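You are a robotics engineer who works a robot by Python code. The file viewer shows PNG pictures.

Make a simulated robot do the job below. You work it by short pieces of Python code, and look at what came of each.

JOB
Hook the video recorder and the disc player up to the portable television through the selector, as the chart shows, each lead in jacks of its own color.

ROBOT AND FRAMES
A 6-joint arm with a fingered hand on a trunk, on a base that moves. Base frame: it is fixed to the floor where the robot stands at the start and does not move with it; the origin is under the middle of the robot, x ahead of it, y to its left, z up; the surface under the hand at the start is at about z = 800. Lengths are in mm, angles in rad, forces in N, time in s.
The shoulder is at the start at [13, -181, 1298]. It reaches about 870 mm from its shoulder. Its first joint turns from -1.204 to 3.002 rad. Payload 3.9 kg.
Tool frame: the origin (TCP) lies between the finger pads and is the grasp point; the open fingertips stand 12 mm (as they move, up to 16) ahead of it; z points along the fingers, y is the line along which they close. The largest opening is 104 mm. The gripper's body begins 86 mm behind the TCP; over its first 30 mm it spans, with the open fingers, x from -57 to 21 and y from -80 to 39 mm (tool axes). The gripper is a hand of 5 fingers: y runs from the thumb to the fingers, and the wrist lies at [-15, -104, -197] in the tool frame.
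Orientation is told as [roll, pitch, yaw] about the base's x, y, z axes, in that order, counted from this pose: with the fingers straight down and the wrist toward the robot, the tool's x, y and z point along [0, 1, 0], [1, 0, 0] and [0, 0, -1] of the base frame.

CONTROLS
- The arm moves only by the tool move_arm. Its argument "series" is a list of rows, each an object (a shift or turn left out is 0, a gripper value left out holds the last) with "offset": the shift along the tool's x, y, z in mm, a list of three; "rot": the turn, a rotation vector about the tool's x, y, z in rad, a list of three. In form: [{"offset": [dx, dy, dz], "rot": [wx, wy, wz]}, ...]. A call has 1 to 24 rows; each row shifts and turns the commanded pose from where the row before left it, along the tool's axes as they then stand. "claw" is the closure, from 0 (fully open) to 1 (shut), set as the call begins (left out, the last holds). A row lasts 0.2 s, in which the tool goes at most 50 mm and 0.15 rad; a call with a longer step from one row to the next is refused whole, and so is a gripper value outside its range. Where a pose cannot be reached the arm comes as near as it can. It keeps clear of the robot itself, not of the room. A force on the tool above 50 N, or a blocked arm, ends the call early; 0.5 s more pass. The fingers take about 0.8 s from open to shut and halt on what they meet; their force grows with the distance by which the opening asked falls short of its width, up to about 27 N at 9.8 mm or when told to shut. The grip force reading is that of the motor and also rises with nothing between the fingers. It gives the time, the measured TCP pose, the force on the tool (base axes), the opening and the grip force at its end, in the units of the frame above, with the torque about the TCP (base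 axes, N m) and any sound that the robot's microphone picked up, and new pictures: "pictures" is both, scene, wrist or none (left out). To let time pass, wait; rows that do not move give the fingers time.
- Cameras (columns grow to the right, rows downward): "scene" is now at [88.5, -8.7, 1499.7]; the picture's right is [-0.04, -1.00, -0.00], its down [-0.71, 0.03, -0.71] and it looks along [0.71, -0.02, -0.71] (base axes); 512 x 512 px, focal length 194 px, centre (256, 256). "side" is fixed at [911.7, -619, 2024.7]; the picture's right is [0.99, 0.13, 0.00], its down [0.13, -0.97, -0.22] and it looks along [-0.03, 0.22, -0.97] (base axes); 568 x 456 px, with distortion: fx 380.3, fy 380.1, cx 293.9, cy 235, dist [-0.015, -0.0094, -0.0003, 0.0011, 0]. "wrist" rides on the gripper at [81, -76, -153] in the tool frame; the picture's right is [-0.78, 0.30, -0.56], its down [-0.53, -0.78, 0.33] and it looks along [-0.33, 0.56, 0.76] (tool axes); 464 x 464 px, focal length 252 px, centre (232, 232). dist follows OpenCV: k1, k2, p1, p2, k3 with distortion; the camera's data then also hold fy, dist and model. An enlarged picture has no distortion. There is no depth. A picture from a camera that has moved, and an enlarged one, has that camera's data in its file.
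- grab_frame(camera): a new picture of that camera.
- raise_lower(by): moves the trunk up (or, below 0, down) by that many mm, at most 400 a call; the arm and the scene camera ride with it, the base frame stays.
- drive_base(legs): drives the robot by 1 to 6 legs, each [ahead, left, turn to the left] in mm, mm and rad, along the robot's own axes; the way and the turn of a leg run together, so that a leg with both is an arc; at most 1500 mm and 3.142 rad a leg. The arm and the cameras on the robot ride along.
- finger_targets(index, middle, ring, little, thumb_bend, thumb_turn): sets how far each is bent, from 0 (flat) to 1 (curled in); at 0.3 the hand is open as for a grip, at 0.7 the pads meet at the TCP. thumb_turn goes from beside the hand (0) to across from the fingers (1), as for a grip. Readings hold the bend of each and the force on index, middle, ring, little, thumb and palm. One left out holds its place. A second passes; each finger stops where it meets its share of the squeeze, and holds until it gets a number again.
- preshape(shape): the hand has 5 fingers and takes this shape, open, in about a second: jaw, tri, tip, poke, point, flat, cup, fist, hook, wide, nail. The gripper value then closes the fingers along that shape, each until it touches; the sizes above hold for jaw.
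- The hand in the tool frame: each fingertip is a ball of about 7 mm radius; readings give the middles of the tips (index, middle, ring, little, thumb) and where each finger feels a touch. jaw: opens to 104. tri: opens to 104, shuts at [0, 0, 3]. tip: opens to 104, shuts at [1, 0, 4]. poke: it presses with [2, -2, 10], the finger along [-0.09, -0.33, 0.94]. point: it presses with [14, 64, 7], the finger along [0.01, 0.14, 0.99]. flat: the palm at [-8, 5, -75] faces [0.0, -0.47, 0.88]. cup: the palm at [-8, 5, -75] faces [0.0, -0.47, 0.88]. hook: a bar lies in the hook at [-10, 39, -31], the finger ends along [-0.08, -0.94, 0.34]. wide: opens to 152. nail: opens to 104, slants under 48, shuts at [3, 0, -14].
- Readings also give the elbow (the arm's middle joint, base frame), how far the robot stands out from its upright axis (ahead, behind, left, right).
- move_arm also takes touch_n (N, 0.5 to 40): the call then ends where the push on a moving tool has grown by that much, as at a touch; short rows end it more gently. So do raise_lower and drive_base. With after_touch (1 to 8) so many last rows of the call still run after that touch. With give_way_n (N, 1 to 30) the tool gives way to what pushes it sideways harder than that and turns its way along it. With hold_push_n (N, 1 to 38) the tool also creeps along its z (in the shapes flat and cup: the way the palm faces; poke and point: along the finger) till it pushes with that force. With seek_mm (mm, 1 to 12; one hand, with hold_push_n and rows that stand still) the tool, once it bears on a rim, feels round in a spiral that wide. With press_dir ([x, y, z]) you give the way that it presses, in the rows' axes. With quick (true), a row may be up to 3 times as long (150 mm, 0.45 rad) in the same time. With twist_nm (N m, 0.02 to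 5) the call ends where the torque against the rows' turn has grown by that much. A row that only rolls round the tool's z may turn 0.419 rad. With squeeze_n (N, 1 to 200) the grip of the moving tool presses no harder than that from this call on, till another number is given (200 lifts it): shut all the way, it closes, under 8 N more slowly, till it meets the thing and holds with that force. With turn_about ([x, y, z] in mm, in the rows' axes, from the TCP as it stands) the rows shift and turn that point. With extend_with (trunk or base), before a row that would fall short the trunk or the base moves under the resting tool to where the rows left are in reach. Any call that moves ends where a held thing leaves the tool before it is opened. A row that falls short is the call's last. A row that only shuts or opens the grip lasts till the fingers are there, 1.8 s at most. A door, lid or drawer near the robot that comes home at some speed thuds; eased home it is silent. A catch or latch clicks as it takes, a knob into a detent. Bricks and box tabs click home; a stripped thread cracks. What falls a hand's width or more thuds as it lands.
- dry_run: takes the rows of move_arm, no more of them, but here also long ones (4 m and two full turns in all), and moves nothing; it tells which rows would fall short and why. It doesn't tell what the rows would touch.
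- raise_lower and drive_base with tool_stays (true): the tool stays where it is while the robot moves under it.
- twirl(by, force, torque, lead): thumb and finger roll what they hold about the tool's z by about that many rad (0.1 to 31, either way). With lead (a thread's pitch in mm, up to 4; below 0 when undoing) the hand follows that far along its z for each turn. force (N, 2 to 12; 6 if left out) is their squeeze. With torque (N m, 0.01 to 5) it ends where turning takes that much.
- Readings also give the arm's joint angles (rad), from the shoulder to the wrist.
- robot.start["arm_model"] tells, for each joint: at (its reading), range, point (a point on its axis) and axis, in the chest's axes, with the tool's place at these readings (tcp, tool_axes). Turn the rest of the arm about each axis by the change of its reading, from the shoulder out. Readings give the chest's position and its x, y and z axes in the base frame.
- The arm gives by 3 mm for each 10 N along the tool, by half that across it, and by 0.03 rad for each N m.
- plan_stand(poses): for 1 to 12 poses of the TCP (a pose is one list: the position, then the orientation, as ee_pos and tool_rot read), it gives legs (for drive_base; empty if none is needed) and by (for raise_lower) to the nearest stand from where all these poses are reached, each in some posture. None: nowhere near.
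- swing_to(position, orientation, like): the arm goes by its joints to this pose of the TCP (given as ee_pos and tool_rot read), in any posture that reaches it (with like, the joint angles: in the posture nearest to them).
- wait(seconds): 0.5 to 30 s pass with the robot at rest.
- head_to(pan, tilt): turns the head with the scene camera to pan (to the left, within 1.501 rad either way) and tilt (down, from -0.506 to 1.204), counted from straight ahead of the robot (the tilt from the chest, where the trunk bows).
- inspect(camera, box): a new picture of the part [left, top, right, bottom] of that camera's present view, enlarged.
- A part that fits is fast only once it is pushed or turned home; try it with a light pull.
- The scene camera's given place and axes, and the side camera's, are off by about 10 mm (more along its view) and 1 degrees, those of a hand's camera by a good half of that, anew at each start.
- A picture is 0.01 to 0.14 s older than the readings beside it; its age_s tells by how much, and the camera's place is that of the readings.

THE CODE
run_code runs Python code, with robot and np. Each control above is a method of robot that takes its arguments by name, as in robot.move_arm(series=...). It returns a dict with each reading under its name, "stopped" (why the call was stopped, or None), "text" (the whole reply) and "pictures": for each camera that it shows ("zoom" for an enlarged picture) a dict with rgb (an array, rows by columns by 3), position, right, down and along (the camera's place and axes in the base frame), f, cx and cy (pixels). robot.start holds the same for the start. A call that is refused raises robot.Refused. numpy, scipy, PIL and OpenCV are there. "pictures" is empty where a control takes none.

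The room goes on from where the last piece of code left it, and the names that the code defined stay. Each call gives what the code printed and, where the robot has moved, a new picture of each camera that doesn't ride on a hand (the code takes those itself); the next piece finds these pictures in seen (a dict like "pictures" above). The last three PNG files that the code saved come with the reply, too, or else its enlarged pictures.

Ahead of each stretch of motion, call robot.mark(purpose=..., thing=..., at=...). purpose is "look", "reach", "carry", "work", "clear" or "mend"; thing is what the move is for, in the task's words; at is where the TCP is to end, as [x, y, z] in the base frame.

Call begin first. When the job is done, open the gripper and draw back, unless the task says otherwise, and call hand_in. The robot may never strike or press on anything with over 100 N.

Request:
begin()

```text
The code runs in /workdir/runs/start0.
t: 0.0
ee_pos: [537.8, -459.1, 938.2]
tool_rot: [0.003, 0.0, 0.0]
force: [0.4, -0.3, 0.6]
moment: [-0.04, -0.01, 0.07]
finger_gap: 103.3
finger_force: 0.1
shape: jaw
bend: [0.3, 0.3, 0.3, 0.3, 0.3, 0.97]
finger forces: [0.0, 0.0, 0.0, 0.0, 0.0, 0.0]
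fingertips: [[6.2, 58.2, 3.0], [-11.4, 59.2, 4.3], [-27.6, 58.7, 0.3], [-43.1, 57.1, -18.5], [-0.2, -58.9, 2.9]]
joint angles: [0.403, 0.635, 0.0, 1.501, 0.644, -1.262, -0.044]
elbow: [140.2, -376.1, 1063.1]
trunk travel left (down, up): [-400.0, 57.0]
robot x, y, heading: [-0.1, -4.9, 0.002]
stands out: [615.0, 284.0, 284.0, 521.0]
chest position: [-27.1, -4.8, 1296.9]
chest axes: [[0.9999, 0.0, -0.0107], [0.0, 1.0, 0.0036], [0.0107, -0.0036, 0.9999]]
head pan, tilt: [-0.037, 0.775]
at 0 s; pictures: scene, side
```

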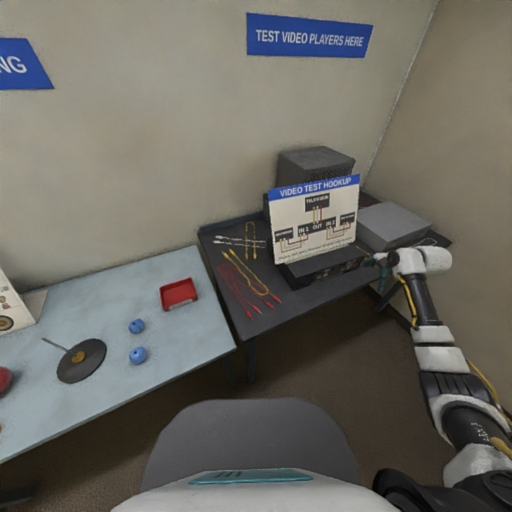

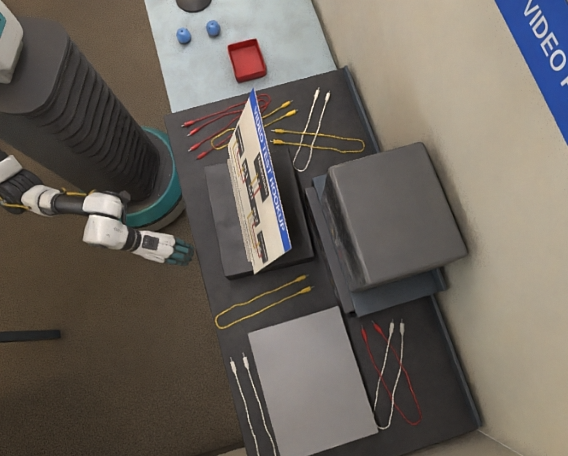

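```python
from PIL import Image
import os
print(os.getcwd())
print({k:v for k,v in robot.start.items() if k not in('pictures','text')})
for k,v in robot.start['pictures'].items():
    print(k,{a:b for a,b in v.items() if a!='rgb'})
r=robot.inspect(camera='scene',box=[260,165,370,275])
r=robot.inspect(camera='scene',box=[270,215,400,305])
r=robot.inspect(camera='scene',box=[330,170,460,300])
print(r.keys())
```

```text
/workdir/runs/start0
{'stopped': None, 't': 0.0, 'ee_pos': [537.8, -459.1, 938.2], 'tool_rot': [0.003, 0.0, 0.0], 'force': [0.4, -0.3, 0.6], 'moment': [-0.04, -0.01, 0.07], 'finger_gap': 103.3, 'finger_force': 0.1, 'shape': 'jaw', 'bend': [0.3, 0.3, 0.3, 0.3, 0.3, 0.97], 'finger forces': [0.0, 0.0, 0.0, 0.0, 0.0, 0.0], 'fingertips': [[6.2, 58.2, 3.0], [-11.4, 59.2, 4.3], [-27.6, 58.7, 0.3], [-43.1, 57.1, -18.5], [-0.2, -58.9, 2.9]], 'joint angles': [0.403, 0.635, 0.0, 1.501, 0.644, -1.262, -0.044], 'elbow': [140.2, -376.1, 1063.1], 'trunk travel left (down, up)': [-400.0, 57.0], 'robot x, y, heading': [-0.1, -4.9, 0.002], 'stands out': [615.0, 284.0, 284.0, 521.0], 'chest position': [-27.1, -4.8, 1296.9], 'chest axes': [[0.9999, 0.0, -0.0107], [0.0, 1.0, 0.0036], [0.0107, -0.0036, 0.9999]], 'head pan, tilt': [-0.037, 0.775], 'arm_model': {'at': [0.40282, 0.6346, 0.0, 1.50116, 0.64438, -1.26205, -0.04416], 'range': [[-1.15192, 2.96706], [-0.40143, 2.56563], [0.0, 0.0], [0.03491, 2.51327], [-2.86234, 2.86234], [-2.00713, 2.00713], [-3.00197, 3.00197]], 'point': [[38.8, -107.0, 1.5], [38.8, -176.7, 1.7], [70.2, -235.8, -71.6], [170.9, -373.7, -230.9], [269.5, -395.3, -220.7], [461.0, -465.3, -151.8], [494.5, -465.6, -195.4]], 'axis': [[0.0, -1.0, 0.0036], [-0.9196, -0.0014, -0.3929], [0.0, 0.0, 0.0], [-0.233, -0.8034, 0.548], [0.9394, -0.0401, 0.3406], [-0.0351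, -0.9992, -0.0208], [0.6104, -0.0049, -0.7921]], 'slides': [False, False, False, False, False, False, False], 'tcp': [567.5, -451.5, -348.0], 'tool_axes': [[0.0001, 1.0, -0.0061], [0.9999, -0.0001, 0.0108], [0.0108, -0.0061, -0.9999]]}}
scene {'position': array([  88.5,   -8.7, 1499.7]), 'right': array([-0.0359, -0.9994, -0.0032]), 'down': array([-0.7066,  0.0276, -0.7071]), 'along': array([ 0.7067, -0.0231, -0.7071]), 'f': 194.5, 'cx': 256.0, 'cy': 256.0, 'age_s': 0.018}
wrist {'position': array([ 461.7, -376.7, 1090.8]), 'right': array([ 0.2965, -0.7768,  0.5556]), 'down': array([-0.7767, -0.5345, -0.333 ]), 'along': array([ 0.5557, -0.3329, -0.7618]), 'f': 252.0, 'cx': 232.0, 'cy': 232.0, 'age_s': 0.041}
side {'position': array([ 911.7, -619. , 2024.7]), 'right': array([0.9912, 0.1325, 0.    ]), 'down': array([ 0.1292, -0.9661, -0.2234]), 'along': array([-0.0296,  0.2214, -0.9747]), 'f': 380.3, 'cx': 293.9, 'cy': 235.0, 'fy': 380.1, 'dist': array([-0.015 , -0.0094, -0.0003,  0.0011,  0.    ]), 'model': 'radial', 'age_s': 0.032}
dict_keys(['stopped', 'text', '3.94 times; it has an f, cx and cy of its own', 'pictures'])
at 0 s; pictures: 002_zoom.png, 003_zoom.png, 004_zoom.png
```

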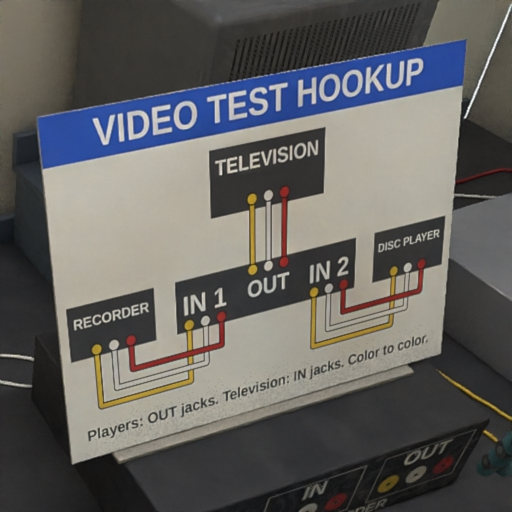

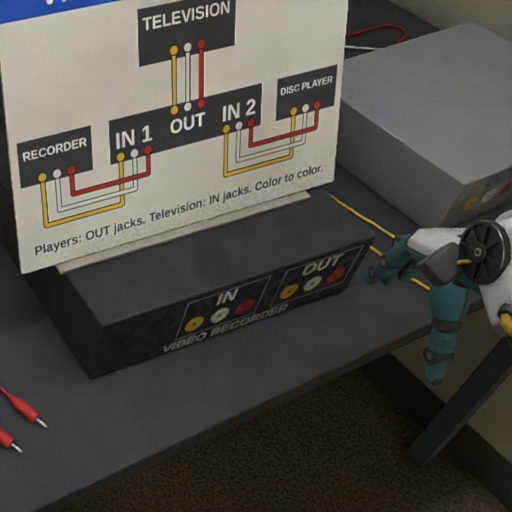

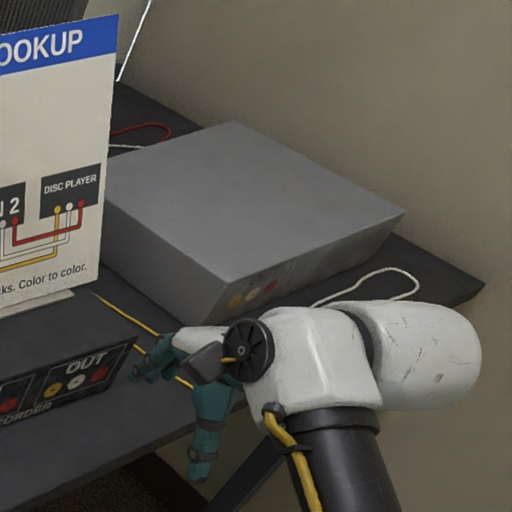

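```python
def save(p,name):
    Image.fromarray(np.asarray(p['rgb']).astype('uint8')).save(name)
r=robot.inspect(camera='side',box=[160,60,380,240]); save(r['pictures']['zoom'],'a1.png')
r=robot.inspect(camera='side',box=[200,130,480,350]); save(r['pictures']['zoom'],'a2.png')
r=robot.inspect(camera='side',box=[200,260,500,456]); save(r['pictures']['zoom'],'a3.png')
print({a:b for a,b in r['pictures']['zoom'].items() if a!='rgb'}, r['pictures']['zoom']['rgb'].shape)
```

```text
{'position': array([ 911.7, -619. , 2024.7]), 'right': array([0.9912, 0.1325, 0.    ]), 'down': array([ 0.1292, -0.9661, -0.2234]), 'along': array([-0.0296,  0.2214, -0.9747]), 'f': 712.1, 'cx': 177.6, 'cy': -2.4, 'age_s': 0.032} (453, 568, 3)
at 0 s; pictures: a1.png, a2.png, a3.png
```

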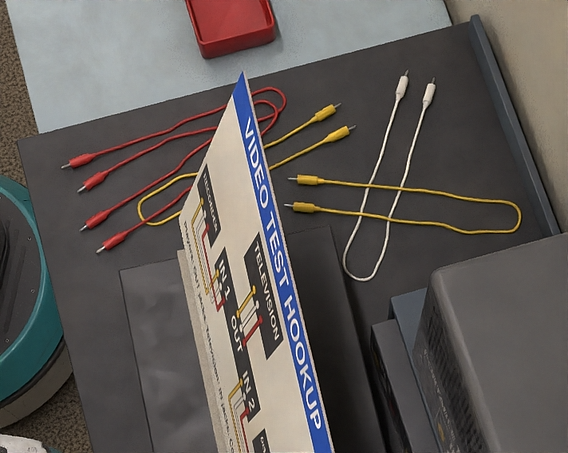

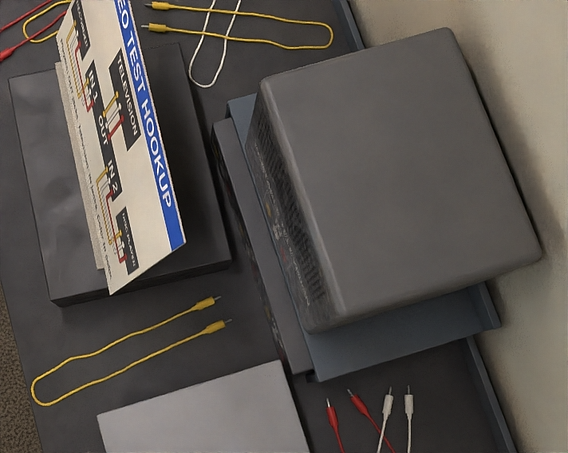

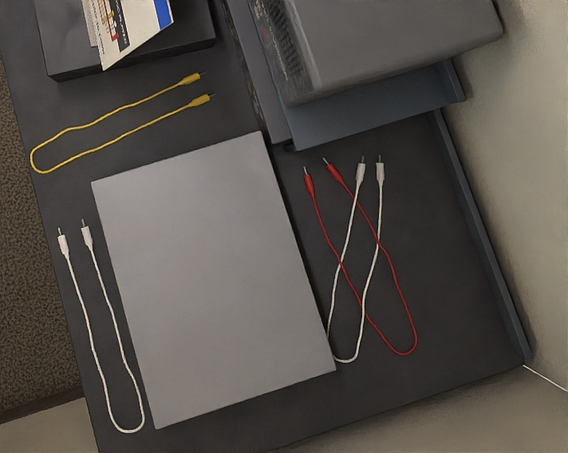

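```python
r=robot.grab_frame(camera='wrist'); save(r['pictures']['wrist'],'a1.png')
r=robot.inspect(camera='scene',box=[200,210,300,330]); save(r['pictures']['zoom'],'a2.png')
r=robot.inspect(camera='scene',box=[255,130,375,230]); save(r['pictures']['zoom'],'a3.png')
```

```text
at 0 s; pictures: a1.png, a2.png, a3.png
```

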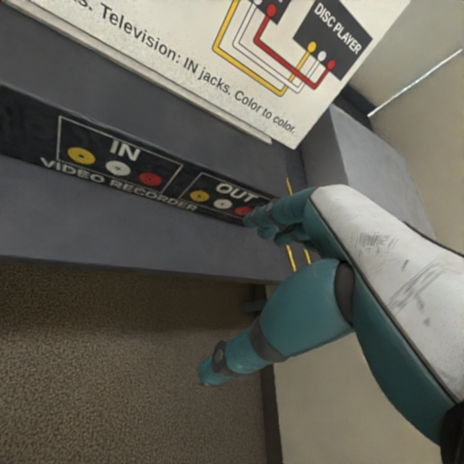

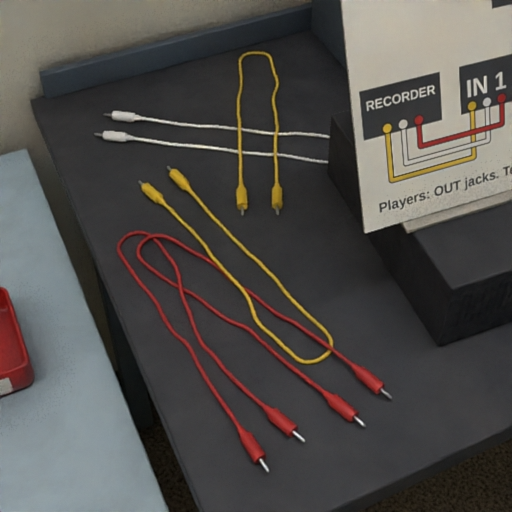

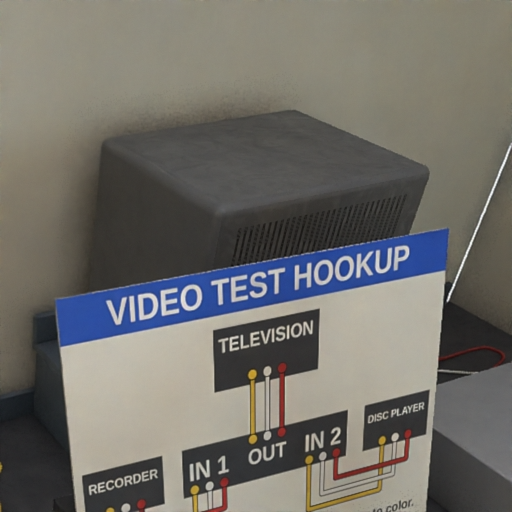

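```python
r=robot.inspect(camera='side',box=[280,160,400,256]); save(r['pictures']['zoom'],'a1.png')
r=robot.inspect(camera='side',box=[280,235,400,331]); save(r['pictures']['zoom'],'a2.png')
r=robot.inspect(camera='side',box=[200,220,340,332]); save(r['pictures']['zoom'],'a3.png')
```

```text
at 0 s; pictures: a1.png, a2.png, a3.png
```

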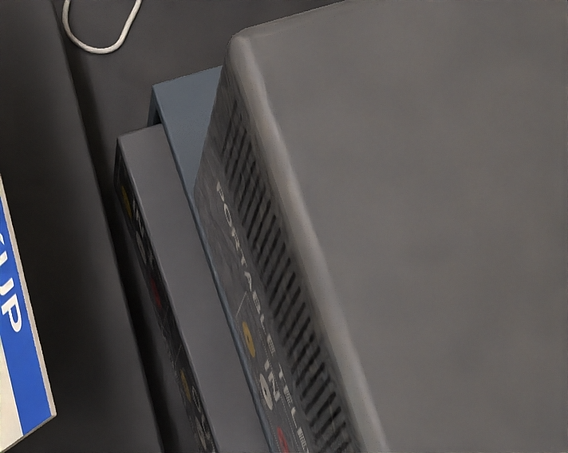

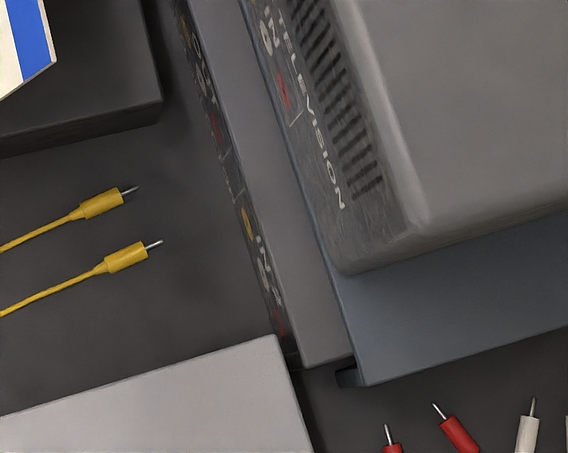

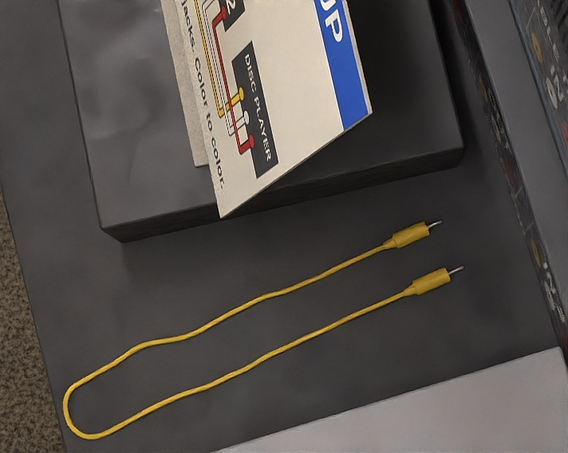

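```python
import cv2, pickle
from scipy.spatial.transform import Rotation as Rot
P={}
def zoom(cam,box,name):
    r=robot.inspect(camera=cam,box=[int(b) for b in box]); p=r['pictures']['zoom']; P[name]=p; save(p,name+'.png'); return p
def grab(cam,name):
    r=robot.grab_frame(camera=cam); p=r['pictures'][cam]; P[name]=p; save(p,name+'.png'); return p
def ray(p,u,v):
    if isinstance(p,str): p=P[p]
    if 'dist' in p:
        K=np.array([[p['f'],0,p['cx']],[0,p['fy'],p['cy']],[0,0,1]])
        x,y=cv2.undistortPoints(np.array([[[u,v]]],float),K,np.array(p['dist'])).ravel()
    else:
        x=(u-p['cx'])/p['f']; y=(v-p['cy'])/p['f']
    d=x*np.array(p['right'])+y*np.array(p['down'])+np.array(p['along'])
    return np.array(p['position'],float), d/np.linalg.norm(d)
def onz(p,u,v,z):
    o,d=ray(p,u,v); return o+d*(z-o[2])/d[2]
def tri(*obs):
    A=np.zeros((3,3));b=np.zeros(3);R=[]
    for p,u,v in obs:
        o,d=ray(p,u,v); M=np.eye(3)-np.outer(d,d); A+=M;b+=M@o;R.append((o,d))
    X=np.linalg.solve(A,b)
    return X,[round(float(np.linalg.norm(np.cross(X-o,d))),1) for o,d in R]
def proj(p,X):
    if isinstance(p,str): p=P[p]
    d=np.array(X,float)-np.array(p['position']); z=d@np.array(p['along'])
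    return np.array([p['cx']+p['f']*(d@np.array(p['right']))/z, p['cy']+p['f']*(d@np.array(p['down']))/z])
np.set_printoptions(precision=1,suppress=True)
zoom('scene',[260,165,370,275],'s1');zoom('scene',[270,215,400,305],'s2');zoom('scene',[330,170,460,300],'s3');zoom('scene',[200,210,300,330],'s4');zoom('scene',[255,130,375,230],'s5')
zoom('side',[160,60,380,240],'d1');zoom('side',[200,130,480,350],'d2');zoom('side',[200,260,500,456],'d3')
zoom('side',[280,160,400,256],'d4');zoom('side',[280,235,400,331],'d5');zoom('side',[200,220,340,332],'d6')
for n in P: os.remove(n+'.png')
for name,obs in {
 'chart TL':[('s1',38,116),('d1',243,72)],
 'chart TR':[('s1',467,39),('d2',185,244)],
 'chart BR':[('s2',334,181),('d6',220,217)],
 'chart BL':[('s1',72,463),('d1',179,223)],
 'rec top front L':[('s2',102,329),('d1',120,270)],
 'rec top front R':[('s2',376,235),('d6',101,228)],
 'rec top back L':[('s4',330,113),('d1',330,226)],
 'rec bot front R':[('s2',357,279),('d6',123,242)],
 'disc top FL':[('s3',228,283),('d3',91,182)],
 'disc top FR':[('s3',405,211),('d3',156,429)],
 'disc top BR':[('s3',233,121),('d3',336,371)],
 'red tip1':[('s4',267,471),('d1',62,167)],
 'red tip4':[('s4',391,398),('d1',97,252)],
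 'white tip1':[('s4',104,115),('d1',407,71)],
 'yel tip':[('s4',243,215),('d1',289,179)],
 'desk BL':[('s4',32,100),('d1',465,22)],
 'tv top FL':[('s5',218,212),('d2',262,80)],
 'tv top FR':[('s5',428,168),('d2',338,312)],
 'tv top BL':[('s5',103,142),('d2',450,28)],
 }.items():
    print(name,*tri(*obs))
```

```text
chart TL [ 734.8  -70.9 1182.2] [3.3, 3.3]
chart TR [ 881.7 -462.1 1173.3] [4.5, 4.5]
chart BR [ 774.3 -497.7  897.3] [2.3, 2.3]
chart BL [ 630.6 -108.4  903.3] [1.5, 1.5]
rec top front L [ 563.5 -180.4  893.2] [1.3, 1.3]
rec top front R [ 688.1 -515.5  889.6] [0.9, 0.9]
rec top back L [821.2 -87.4 899.2] [0.9, 0.9]
rec bot front R [ 690.4 -519.8  814.7] [4.2, 4.2]
disc top FL [ 781.2 -670.   879.3] [1.6, 1.6]
disc top FR [  930.3 -1002.4   870.5] [1.1, 1.1]
disc top BR [1183.4 -891.7  870.3] [2.9, 2.9]
red tip1 [431.9  -7.1 815.6] [1.2, 1.2]
red tip4 [ 503.1 -125.1  811.5] [0.6, 0.6]
white tip1 [892.  184.3 846.6] [0.2, 0.2]
yel tip [747.7  15.5 812.8] [1.6, 1.6]
desk BL [965.  293.3 816.8] [1.8, 1.8]
tv top FL [ 946.3 -252.6 1167.9] [4.7, 4.7]
tv top FR [1060.5 -515.  1167.3] [4.8, 4.8]
tv top BL [1163.  -159.3 1170.2] [6.8, 6.8]
at 0 s; pictures: 022_zoom.png, 023_zoom.png, 024_zoom.png
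```

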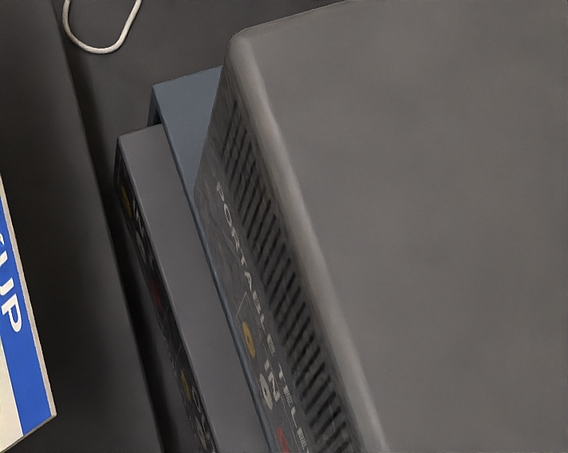

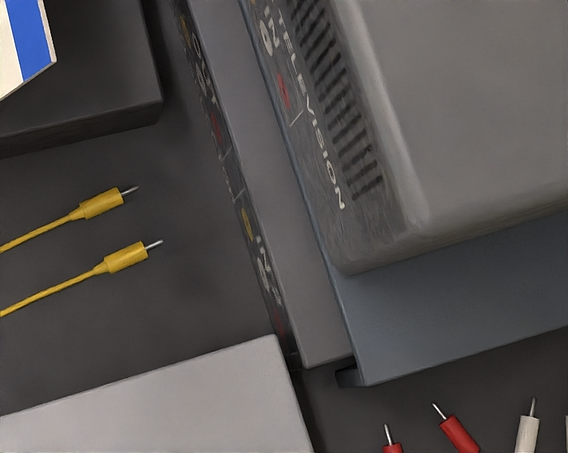

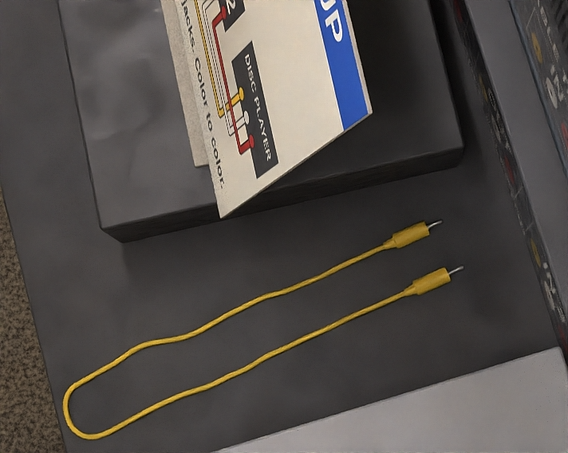

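```python
def enh(name,g=0.6,scale=2,out=None):
    a=np.asarray(P[name]['rgb']).astype(float)/255
    lo,hi=np.percentile(a,0.5),np.percentile(a,99)
    a=np.clip((a-lo)/(hi-lo),0,1)**g
    im=Image.fromarray((a*255).astype('uint8'))
    im=im.resize((int(im.width*scale),int(im.height*scale)),Image.BICUBIC)
    im.save(out or name+'.png')
zoom('side',[300,260,394,335],'d7');enh('d7')
zoom('side',[280,165,374,240],'d8');enh('d8')
zoom('scene',[235,170,320,255],'s6');enh('s6')
```

```text
at 0 s; pictures: d7.png, d8.png, s6.png
```

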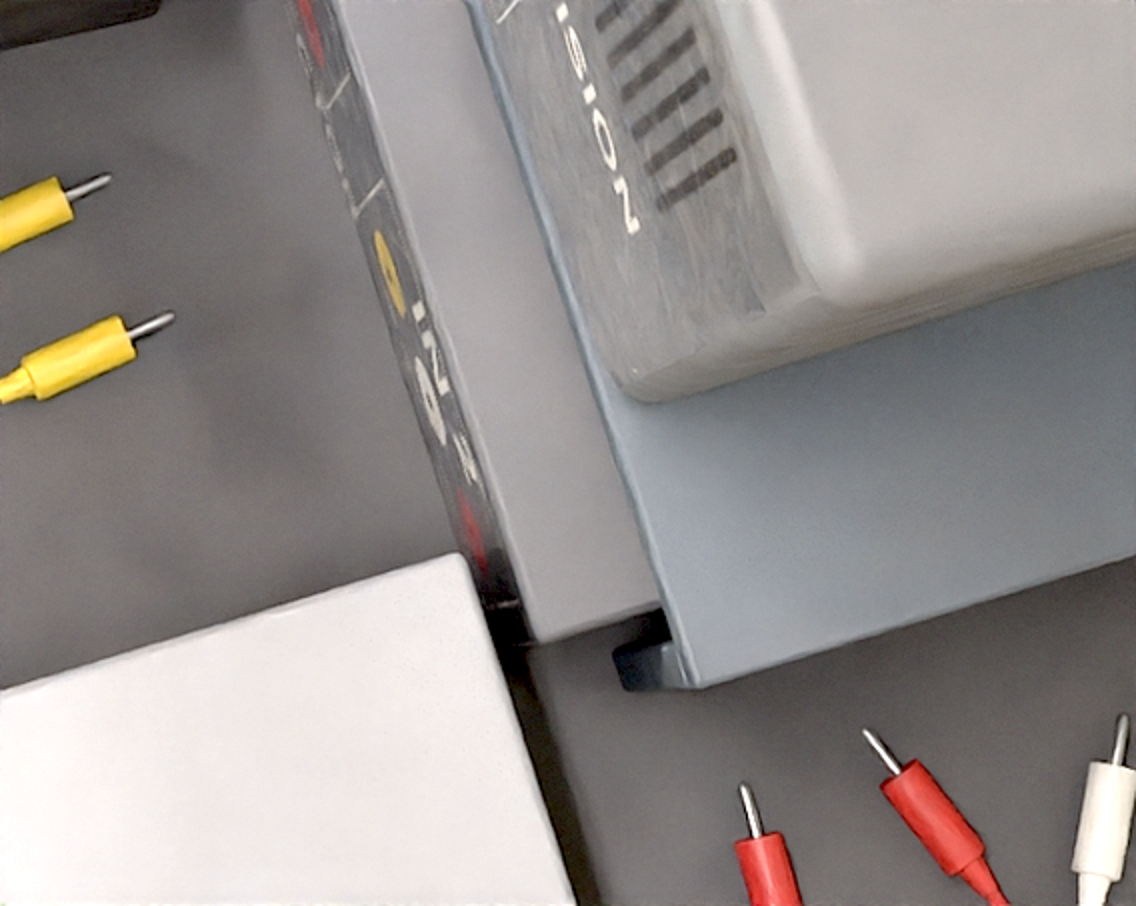

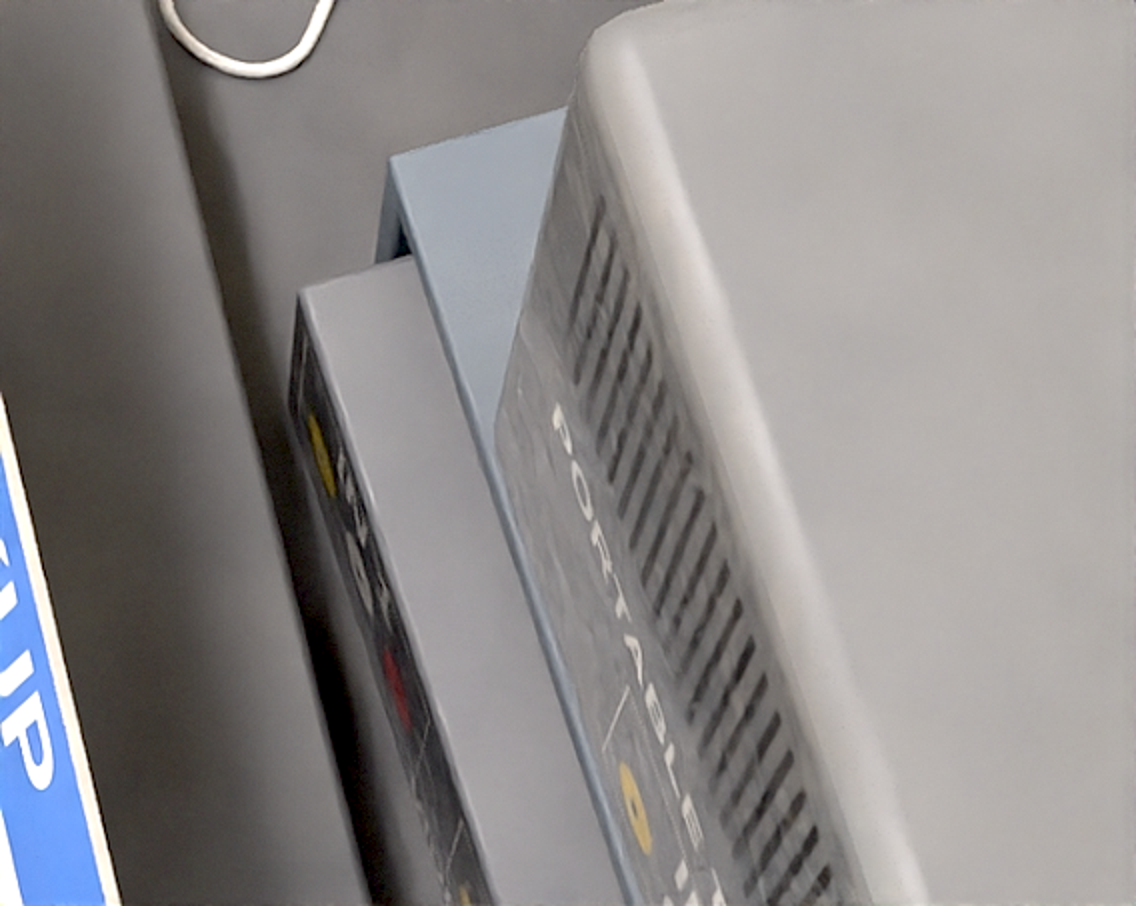

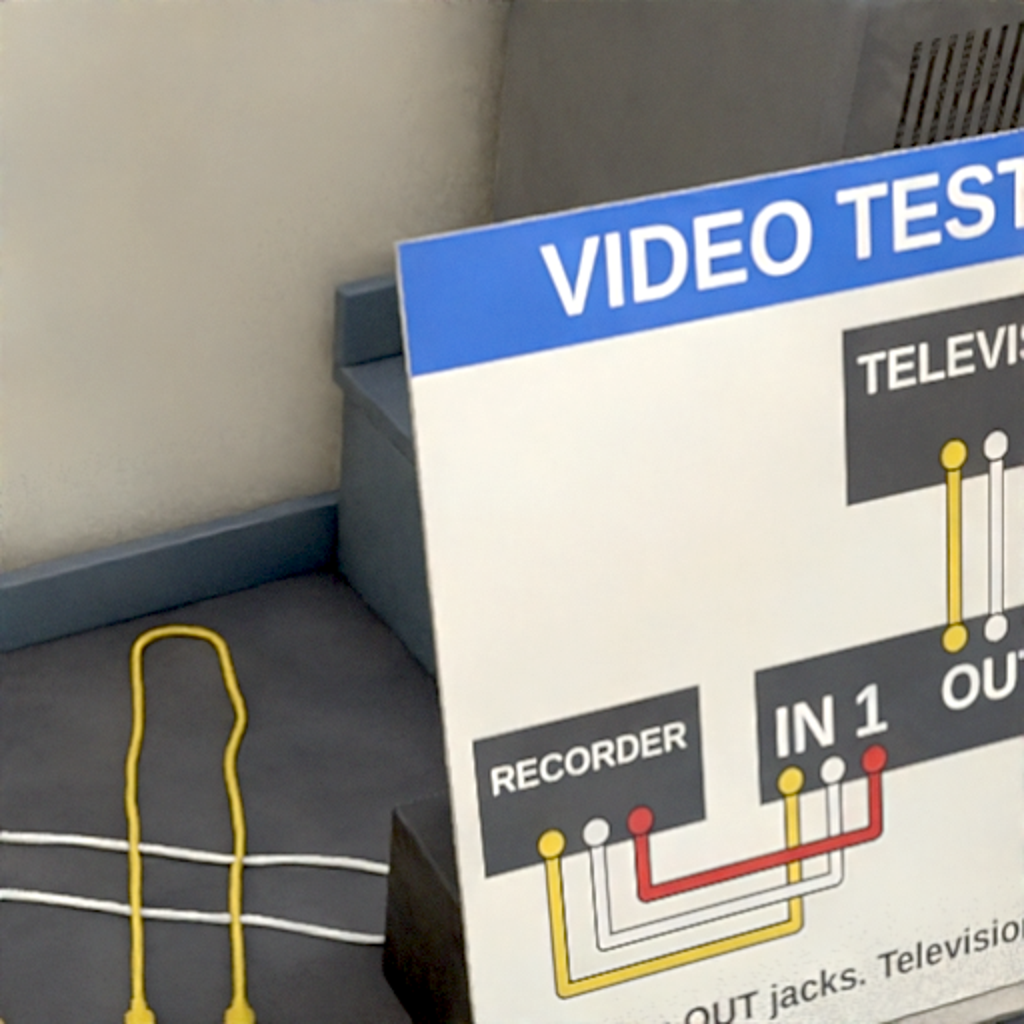

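```python
th=np.radians(20.3)
U=np.array([np.cos(th),np.sin(th),0]);V=np.array([-np.sin(th),np.cos(th),0]);Z=np.array([0,0,1.])
def D(X): X=np.array(X,float); return np.array([X@U,X@V,X[2]])
def B(u,v=None,z=None):
    if v is None: u,v,z=u
    return u*U+v*V+z*Z
def vert(p,bot,top,z0):
    b=onz(p,*bot,z0); o,d=ray(p,*top)
    t=((b-o)[:2]@d[:2])/(d[:2]@d[:2]); return D(b),D(o+t*d)
print('sel L',vert('d8',(290/2,405/2),(299/2,290/2),812))
print('riser R',vert('d7',(625/2,690/2),(700/2,688/2),812))
for z in (880,890,900):
  print(z,'sel top L',D(onz('d8',299/2,290/2,z)),'sel top R',D(onz('d7',538/2,642/2,z)))
for z in (920,930,940):
  print(z,'riser top L',D(onz('d8',392/2,157/2,z)),'R',D(onz('d7',700/2,688/2,z)))
print('rec back', D(onz('d1',330,226,893)),D(onz('d6',463,146,893)),'front',D(onz('d1',120,270,893)),D(onz('d6',101,228,893)))
print('disc',[D(onz('d3',*q,875)) for q in [(91,182),(156,429),(336,371),(260,131)]])
print('desk',[D(onz('d1',*q,812)) for q in [(17,140),(465,22)]],[D(onz('d3',*q,812)) for q in [(30,170),(99,452),(525,365)]])
for n,X in {'chart TL':[734.8,-70.9,1182.2],'TR':[881.7,-462.1,1173.3],'BR':[774.3,-497.7,897.3],'BL':[630.6,-108.4,903.3],'tv FL':[946.3,-252.6,1167.9],'tv FR':[1060.5,-515,1167.3]}.items(): print(n,D(X))
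print('cam side',D(P['d1']['position']),'robot',D([0,-5,0]))
for z in (845,855):
  print('sel jacks',z,[D(onz(p,a/2,b/2,z)) for p,a,b in [('d8',320,455),('d8',360,572),('d8',398,688),('d7',389,273),('d7',430,402),('d7',472,530)]])
for z in (960,980):
  print('tv jacks',z,[D(onz(p,a,b,z)) for p,a,b in [('d4',250,342),('d4',266,391),('d4',283,440)]])
# leads
for n,p,a,b in [('red1','d1',(62,167),(95,156)),('red2','d1',(78,191),(107,174)),('red3','d1',(81,230),(110,211)),('red4','d1',(97,252),(127,233)),('yA1','d1',(341,104),(313,119)),('yA2','d1',(355,127),(326,140)),('yB1','d1',(289,179),(324,181)),('yB2','d1',(284,205),(320,208)),('wA1','d1',(407,71),(398,100)),('wA2','d1',(434,78),(425,107)),
 ('yC1','d6',(441,222),(385,244)),('yC2','d6',(463,268),(405,291)),('wB1','d3',(59,227),(67,258)),('wB2','d3',(83,219),(90,250)),('rC1','d3',(305,166),(313,197)),('rC2','d3',(323,157),(343,183)),('wC1','d3',(362,156),(359,187)),('wC2','d3',(380,155),(380,186))]:
    A=D(onz(p,*a,818));Bk=D(onz(p,*b,818)); print(n,A,Bk,np.linalg.norm(A-Bk).round(1))
```

```text
sel L (array([ 761.7, -510.9,  812. ]), array([ 761.6, -510.9,  905.3]))
riser R (array([ 819.6, -922. ,  812. ]), array([ 819.5, -923. ,  929.4]))
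880 sel top L [ 764.4 -502.1  880. ] sel top R [ 791.7 -904.8  880. ]
890 sel top L [ 763.3 -505.6  890. ] sel top R [ 790.4 -904.8  890. ]
900 sel top L [ 762.2 -509.   900. ] sel top R [ 789.  -904.7  900. ]
920 riser top L [ 791.3 -486.2  920. ] R [ 821.  -923.2  920. ]
930 riser top L [ 789.9 -489.9  930. ] R [ 819.4 -923.   930. ]
940 riser top L [ 788.6 -493.7  940. ] R [ 817.7 -922.8  940. ]
rec back [ 741.  -363.2  893. ] [ 742.6 -721.3  893. ] front [ 466.9 -363.7  893. ] [ 467.8 -722.3  893. ]
disc [array([ 501.1, -898.7,  875. ]), array([  526.2, -1260.9,   875. ]), array([  802.3, -1243.9,   875. ]), array([ 778.1, -880.6,  875. ])]
desk [array([345.6, -99.8, 812. ]), array([1009.5,  -54.5,  812. ])] [array([ 398.7, -857.7,  812. ]), array([  428.5, -1292.6,   812. ]), array([ 1101.6, -1319.5,   812. ])]
chart TL [ 664.6 -321.4 1182.2]
TR [ 666.6 -739.3 1173.3]
BR [ 553.5 -735.4  897.3]
BL [ 553.8 -320.4  903.3]
tv FL [ 799.9 -565.2 1167.9]
tv FR [ 816.  -850.9 1167.3]
cam side [ 640.3 -896.9 2024.7] robot [-1.7 -4.7  0. ]
sel jacks 845 [array([ 763.1, -536.9,  845. ]), array([ 766.1, -571.1,  845. ]), array([ 768.6, -604.5,  845. ]), array([ 782.1, -806.8,  845. ]), array([ 784.3, -840.9,  845. ]), array([ 786.9, -874.4,  845. ])]
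sel jacks 855 [array([ 762.1, -539.9,  855. ]), array([ 765. , -573.8,  855. ]), array([ 767.5, -607. ,  855. ]), array([ 780.9, -807.5,  855. ]), array([ 783.1, -841.4,  855. ]), array([ 785.7, -874.6,  855. ])]
tv jacks 960 [array([ 804.8, -676.2,  960. ]), array([ 806.9, -708. ,  960. ]), array([ 809.5, -739.5,  960. ])]
tv jacks 980 [array([ 801.7, -680.3,  980. ]), array([ 803.7, -711.5,  980. ]), array([ 806.3, -742.5,  980. ])]
red1 [ 402.3 -158.9  818. ] [ 449.9 -152.3  818. ] 48.1
red2 [ 418.3 -199.9  818. ] [ 461.8 -183.2  818. ] 46.6
red3 [ 413.  -258.6  818. ] [ 456.6 -239.4  818. ] 47.6
red4 [ 429.2 -295.5  818. ] [ 473.9 -276.9  818. ] 48.4
yA1 [ 803.3 -148.6  818. ] [ 759.6 -163.   818. ] 46.1
yA2 [ 814.7 -188.3  818. ] [ 770.4 -199.1  818. ] 45.5
yB1 [ 707.4 -246.3  818. ] [ 754.2 -260.   818. ] 48.8
yB2 [ 692.5 -283.3  818. ] [ 740.  -298.6  818. ] 49.9
wA1 [ 906.9 -117.9  818. ] [ 883.6 -160.2  818. ] 48.3
wA2 [ 941.9 -137.3  818. ] [ 918.4 -179.4  818. ] 48.2
yC1 [ 718.5 -764.8  818. ] [ 671.6 -772.   818. ] 47.4
yC2 [ 727.1 -803.7  818. ] [ 678.8 -811.2  818. ] 48.8
wB1 [ 430.1 -956.6  818. ] [  433.9 -1006.2   818. ] 49.7
wB2 [ 470.3 -953.   818. ] [  472.2 -1002.3   818. ] 49.4
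rC1 [ 843.5 -951.2  818. ] [  843.5 -1001.7   818. ] 50.5
rC2 [ 876.3 -943.7  818. ] [ 897.3 -991.1  818. ] 51.9
wC1 [ 939.6 -956.3  818. ] [  921.1 -1003.    818. ] 50.2
wC2 [ 969.1 -961.3  818. ] [  955.2 -1009.    818. ] 49.7
at 0 s; pictures: none, as the robot has not moved
```

```python
import time
def plen(p,pts,z=815):
    X=np.array([onz(p,*q,z) for q in pts]); return np.linalg.norm(np.diff(X,axis=0),axis=1).sum()
print('yC',plen('d6',[(385,244),(330,270),(285,291),(255,299),(190,335),(140,346),(75,385),(65,405),(72,430),(92,437),(150,408),(225,380),(275,353),(405,291)]))
print('yB',plen('d1',[(324,181),(400,189),(470,198),(505,201),(520,212),(518,227),(505,232),(470,232),(440,224),(390,220),(320,208)]))
print('wA',plen('d1',[(398,100),(380,165),(355,230),(345,260),(352,276),(366,279),(378,265),(392,215),(410,165),(425,107)]))
print('wB',plen('d3',[(67,258),(82,300),(95,360),(108,400),(115,425),(130,431),(143,420),(135,385),(120,345),(105,290),(90,250)]))
print('rC',plen('d3',[(313,197),(330,245),(360,305),(390,345),(405,355),(417,340),(400,295),(385,250),(343,183)]))
print('wC',plen('d3',[(359,187),(350,230),(335,295),(328,335),(335,358),(352,360),(360,335),(365,290),(380,235),(380,186)]))
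zoom('scene',[0,220,250,470],'s7');enh('s7',0.8,1.5)
zoom('side',[0,0,340,272],'d9');enh('d9',0.7,1.5)
zoom('scene',[330,180,512,362],'s8');enh('s8',0.6,1.5)
print('tray',tri(('scene' and robot.start['pictures']['scene'],160,288),(robot.start['pictures']['side'],228,44)))
print('table corner',tri((robot.start['pictures']['scene'],236,347),(robot.start['pictures']['side'],171,112)))
```

```text
yC 581.8437831715908
yB 579.4621101706005
wA 576.7508153564229
wB 568.6880967978805
rC 570.3545457705154
wC 566.0423136242422
tray (array([549.3, 336.4, 859.4]), [21.9, 21.9])
table corner (array([360.5,  62. , 765.9]), [6.0, 6.0])
at 0 s; pictures: s7.png, d9.png, s8.png
```

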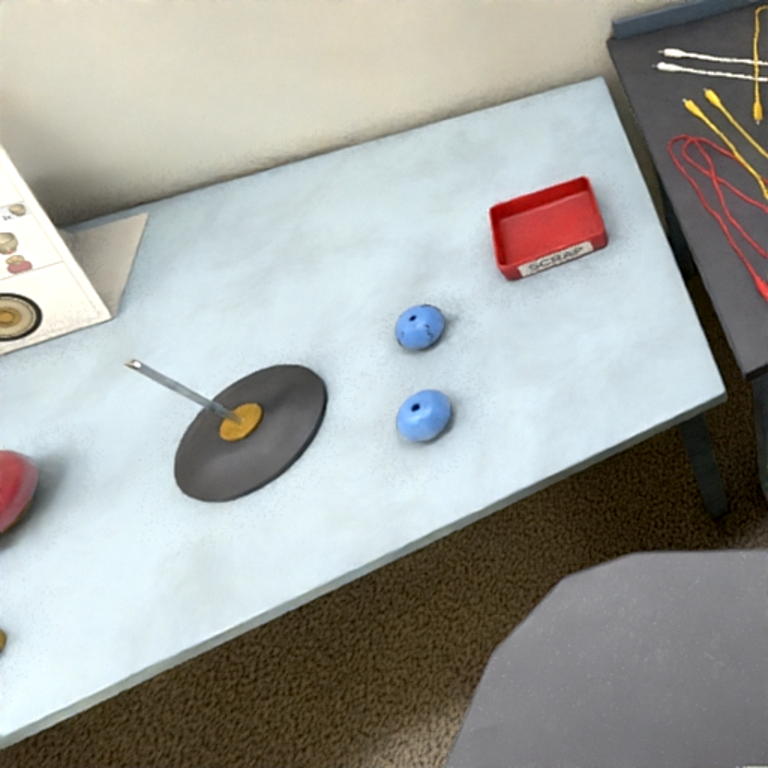

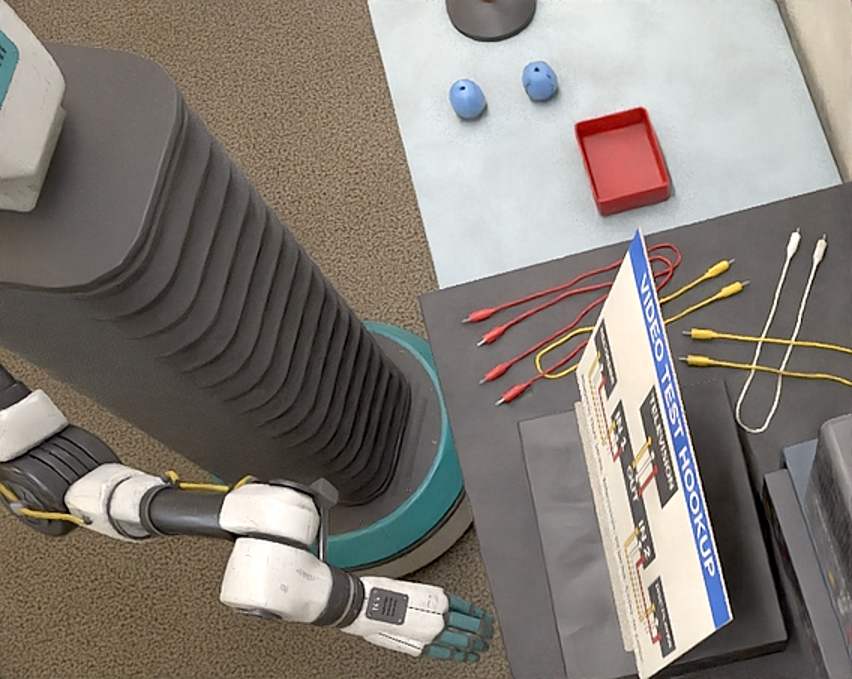

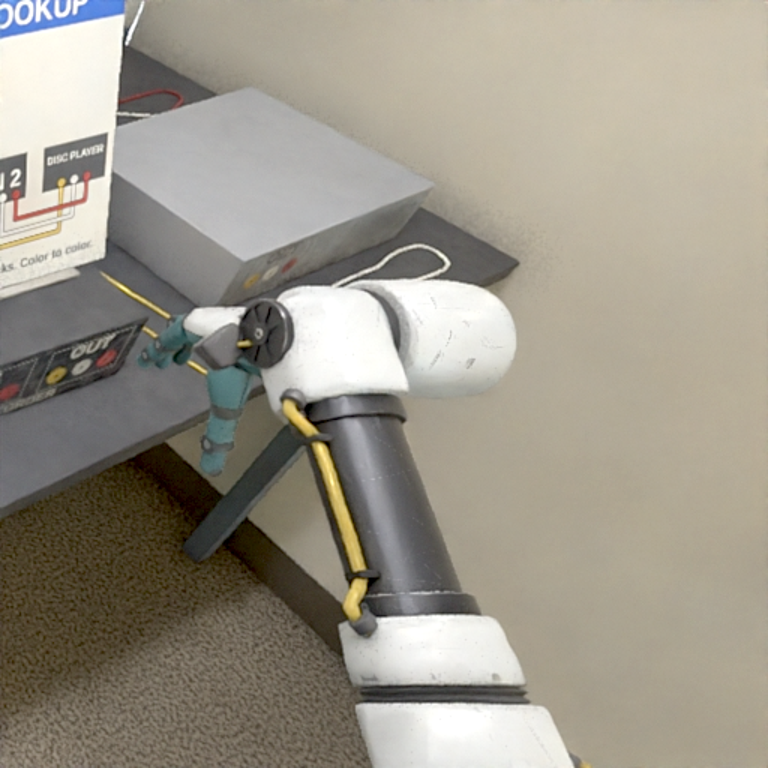

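```python
print('table',[tri(('s7',a/1.5,b/1.5),('d9',c/1.5,d/1.5)) for a,b,c,d in [(412,318,539,67),(415,408,464,85),(588,178,645,107),(490,208,575,124),(240,425,490,-10)]])
for n,q in {'FR corner':(725,395),'BR corner':(602,78),'front far':(0,737),'knob1':(420,335),'knob2':(424,425),'tray FR':(607,246),'tray FL':(510,280),'tray BL':(495,225),'disc right':(325,400),'disc front':(215,500),'disc back':(290,366),'sign':(148,214)}.items():
    print(n,D(onz('s7',q[0]/1.5,q[1]/1.5,755)))
AM=robot.start['arm_model']
q0=np.array(AM['at']);JP=np.array(AM['point']);JA=np.array(AM['axis']);JR=np.array(AM['range'])
T0=np.eye(4);T0[:3,:3]=np.array(AM['tool_axes']).T;T0[:3,3]=AM['tcp']
u_,s_,vt_=np.linalg.svd(T0[:3,:3]);T0[:3,:3]=u_@vt_
IDX=[0,1,3,4,5,6]
def fk(q,pts=False):
    T=np.eye(4);out={}
    for i in IDX:
        out[i]=(T@np.r_[JP[i],1])[:3]
        R=Rot.from_rotvec(JA[i]/np.linalg.norm(JA[i])*(q[i]-q0[i])).as_matrix()
        E=np.eye(4);E[:3,:3]=R;E[:3,3]=JP[i]-R@JP[i];T=T@E
    T=T@T0
    return (T,out) if pts else T
R0=np.array([[0,1,0],[1,0,0],[0,0,-1.]]).T
def rpy2R(r): return Rot.from_euler('xyz',r).as_matrix()@R0
def R2rpy(R): return Rot.from_matrix(R@R0.T).as_euler('xyz')
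def chestT(r):
    T=np.eye(4);T[:3,:3]=np.array(r['chest axes']).T;T[:3,3]=r['chest position'];return T
Tt=chestT(robot.start)@fk(q0);print(Tt, np.array(robot.start['chest axes']))
print('wrist in tool',(np.linalg.inv(T0)@np.r_[JP[5],1]),(np.linalg.inv(T0)@np.r_[JP[6],1]),T0[:3,:3].T@JA[6]*100)
print(np.linalg.norm(JP[3]-JP[1]),np.linalg.norm(JP[5]-JP[3]))
print([m for m in dir(robot) if not m.startswith('_')])
print('trunk top front',tri(('s7',640/1.5,553/1.5),('d9',180/1.5,95/1.5)))
```

```text
table [(array([452.2, 452.7, 786.6]), [1.5, 1.5]), (array([342.6, 403.8, 788.6]), [0.7, 0.7]), (array([638.6, 286.5, 864.4]), [43.5, 43.5]), (array([548.3, 334.2, 859.7]), [25.7, 25.7]), (array([338.7, 607.4, 767.1]), [0.2, 0.2])]
FR corner [353.3 -69.3 755. ]
BR corner [981.1 -34.5 755. ]
front far [322.7 597.8 755. ]
knob1 [573.  269.7 755. ]
knob2 [454.5 263.1 755. ]
tray FR [613.7  23.4 755. ]
tray FL [610.5 156.7 755. ]
tray BL [713.3 170.3 755. ]
disc right [529.5 372.7 755. ]
disc front [459. 469. 755.]
disc back [591.6 417.9 755. ]
sign [934.7 653.8 755. ]
[[   0.     1.     0.   536.6]
 [   1.    -0.    -0.  -455. ]
 [  -0.     0.    -1.   941.2]
 [   0.     0.     0.     1. ]] [[ 1.  0. -0.]
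 [ 0.  1.  0.]
 [ 0. -0.  1.]]
wrist in tool [ -15.  -104.4 -197.3    1. ] [ -15.   -71.3 -153.3    1. ] [ 0.  60.2 79.9]
332.2080221788751 314.3332308235959
['Refused', 'start']
trunk top front (array([ 156.5,   79.3, 1099.4]), [10.4, 10.4])
at 0 s; pictures: none, as the robot has not moved
```

```python
from scipy.optimize import least_squares
np.set_printoptions(precision=2,suppress=True)
print('blue leg',D(onz('s7',717/1.5,515/1.5,0)),'desk right leg',D(onz('s8',197/1.5,558/1.5,0)),'wall/floor',D(onz('s8',140/1.5,475/1.5,0)),D(onz('s8',330/1.5,640/1.5,0)))
zoom('scene',[200,310,300,410],'s9');enh('s9',0.5,1)
S={'r':robot.start}
LOG=[]
def upd(r):
    if 'ee_pos' in r: S['r']=r
    return r
def cur():
    r=S['r']; return np.array(r['ee_pos'],float), rpy2R(r['tool_rot'])
def brief(r=None):
    r=r or S['r']
    print('t',r['t'],'stop',r['stopped'],'D',D(r['ee_pos']).round(1),'rpy',r['tool_rot'],'F',D(r['force']).round(1),'M',r['moment'],'gap',r['finger_gap'],'ff',r['finger forces'],'q',r['joint angles'])
    for k in r:
        if 'sound' in k or 'heard' in k: print(k,r[k])
def chest_for(u,v,head,dz=0):
    # chest pose for a base at desk coords (u,v), heading from U
    h=th+head; Rz=Rot.from_euler('z',h).as_matrix()
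    T=np.eye(4);T[:3,:3]=Rz;T[:3,3]=B(u,v,0)+Rz@np.array([-27,0,1297+dz]);return T
LO=JR[IDX,0]+0.03;HI=JR[IDX,1]-0.03
def ik(C,p,R,seed):
    Ci=np.linalg.inv(C);pt=(Ci@np.r_[p,1])[:3];Rt=Ci[:3,:3]@R
    def f(x):
        q=np.zeros(7);q[IDX]=x;T=fk(q)
        return np.r_[T[:3,3]-pt,200*Rot.from_matrix(T[:3,:3].T@Rt).as_rotvec()]
    s=least_squares(f,np.clip(np.array(seed)[IDX],LO+1e-3,HI-1e-3),bounds=(LO,HI),max_nfev=60)
    q=np.zeros(7);q[IDX]=s.x
    return q,np.linalg.norm(s.fun)
def ikall(C,p,R,n=12,rs=np.random.RandomState(0)):
    out=[]
    for i in range(n):
        seed=np.zeros(7);seed[IDX]=LO+(HI-LO)*rs.rand(6)
        q,e=ik(C,p,R,seed)
        if e<1 and not any(np.abs(q-o).max()<0.05 for o in out): out.append(q)
    return out
def armpts(C,q):
    T,o=fk(q,True); return {k:D((C@np.r_[o[i],1])[:3]) for k,i in (('sh',1),('el',3),('wr',5))}
def Rfrom(y=None,z=None,x=None):
    if x is None: x=np.cross(y,z)
    if y is None: y=np.cross(z,x)
    if z is None: z=np.cross(x,y)
    R=np.array([x,y,z],float).T; a,_,b=np.linalg.svd(R); return a@b
lean=np.arctan2(112,277)
Rchart=Rfrom(y=U*np.cos(lean)-Z*np.sin(lean),z=-U*np.sin(lean)-Z*np.cos(lean))
print(lean,R2rpy(Rchart))
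pg=B(665,-530,1178)+25*Rchart[:,2]
for st in [(80,-330,0,0),(100,-330,0,57),(100,-300,0.3,57),(60,-250,0.3,57)]:
    C=chest_for(*st)
    for p in (pg,pg-70*Rchart[:,2]):
        q,e=ik(C,p,Rchart,q0);print(st,q,round(e,1),armpts(C,q))
```

```text
blue leg [404.95  -8.32   0.  ] desk right leg [  457.32 -1290.52    -0.  ] wall/floor [  654.22 -1331.57     0.  ] [  236.76 -1387.09     0.  ]
0.3842353840663664 [0.   0.38 0.35]
(80, -330, 0, 0) [ 1.13 -0.07  0.    1.16 -0.09 -1.98  0.  ] 34.2 {'sh': array([  91.83, -506.7 , 1298.71]), 'el': array([ 403.24, -484.44, 1185.16]), 'wr': array([ 651.09, -535.27, 1364.7 ])}
(80, -330, 0, 0) [ 1.43 -0.04  0.    0.78 -0.03 -1.98  0.02] 21.6 {'sh': array([  91.84, -506.7 , 1298.72]), 'el': array([ 423.32, -492.12, 1282.28]), 'wr': array([ 685.3 , -542.82, 1441.28])}
(100, -330, 0, 57) [ 0.92 -0.08  0.    1.39 -0.11 -1.98 -0.01] 27.2 {'sh': array([ 111.83, -506.7 , 1355.71]), 'el': array([ 391.96, -480.89, 1179.01]), 'wr': array([ 635.52, -535.26, 1363.14])}
(100, -330, 0, 57) [ 1.18 -0.06  0.    1.09 -0.08 -1.98  0.01] 31.1 {'sh': array([ 111.84, -506.7 , 1355.71]), 'el': array([ 428.58, -486.52, 1257.58]), 'wr': array([ 680.01, -537.27, 1432.25])}
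(100, -300, 0.3, 57) [ 0.54  0.74  0.    1.9   0.8  -1.98  0.53] 29.7 {'sh': array([ 163.5 , -465.32, 1355.7 ]), 'el': array([ 373.82, -634.24, 1161.82]), 'wr': array([ 608.56, -575.25, 1363.42])}
(100, -300, 0.3, 57) [ 0.69  0.77  0.    1.84  0.86 -1.98  0.52] 50.8 {'sh': array([ 163.5 , -465.32, 1355.7 ]), 'el': array([ 397.37, -635.28, 1192.05]), 'wr': array([ 616.22, -592.87, 1414.96])}
(60, -250, 0.3, 57) [ 0.72  0.67  0.    1.58  0.61 -1.98  0.27] 16.6 {'sh': array([ 123.51, -415.32, 1355.7 ]), 'el': array([ 369.46, -553.65, 1180.39]), 'wr': array([ 621.57, -556.91, 1367.78])}
(60, -250, 0.3, 57) [ 1.04  0.54  0.    1.24  0.36 -1.98  0.07] 34.6 {'sh': array([ 123.52, -415.31, 1355.71]), 'el': array([ 422.5 , -501.92, 1239.63]), 'wr': array([ 667.92, -556.11, 1425.95])}
at 0 s; pictures: s9.png
```

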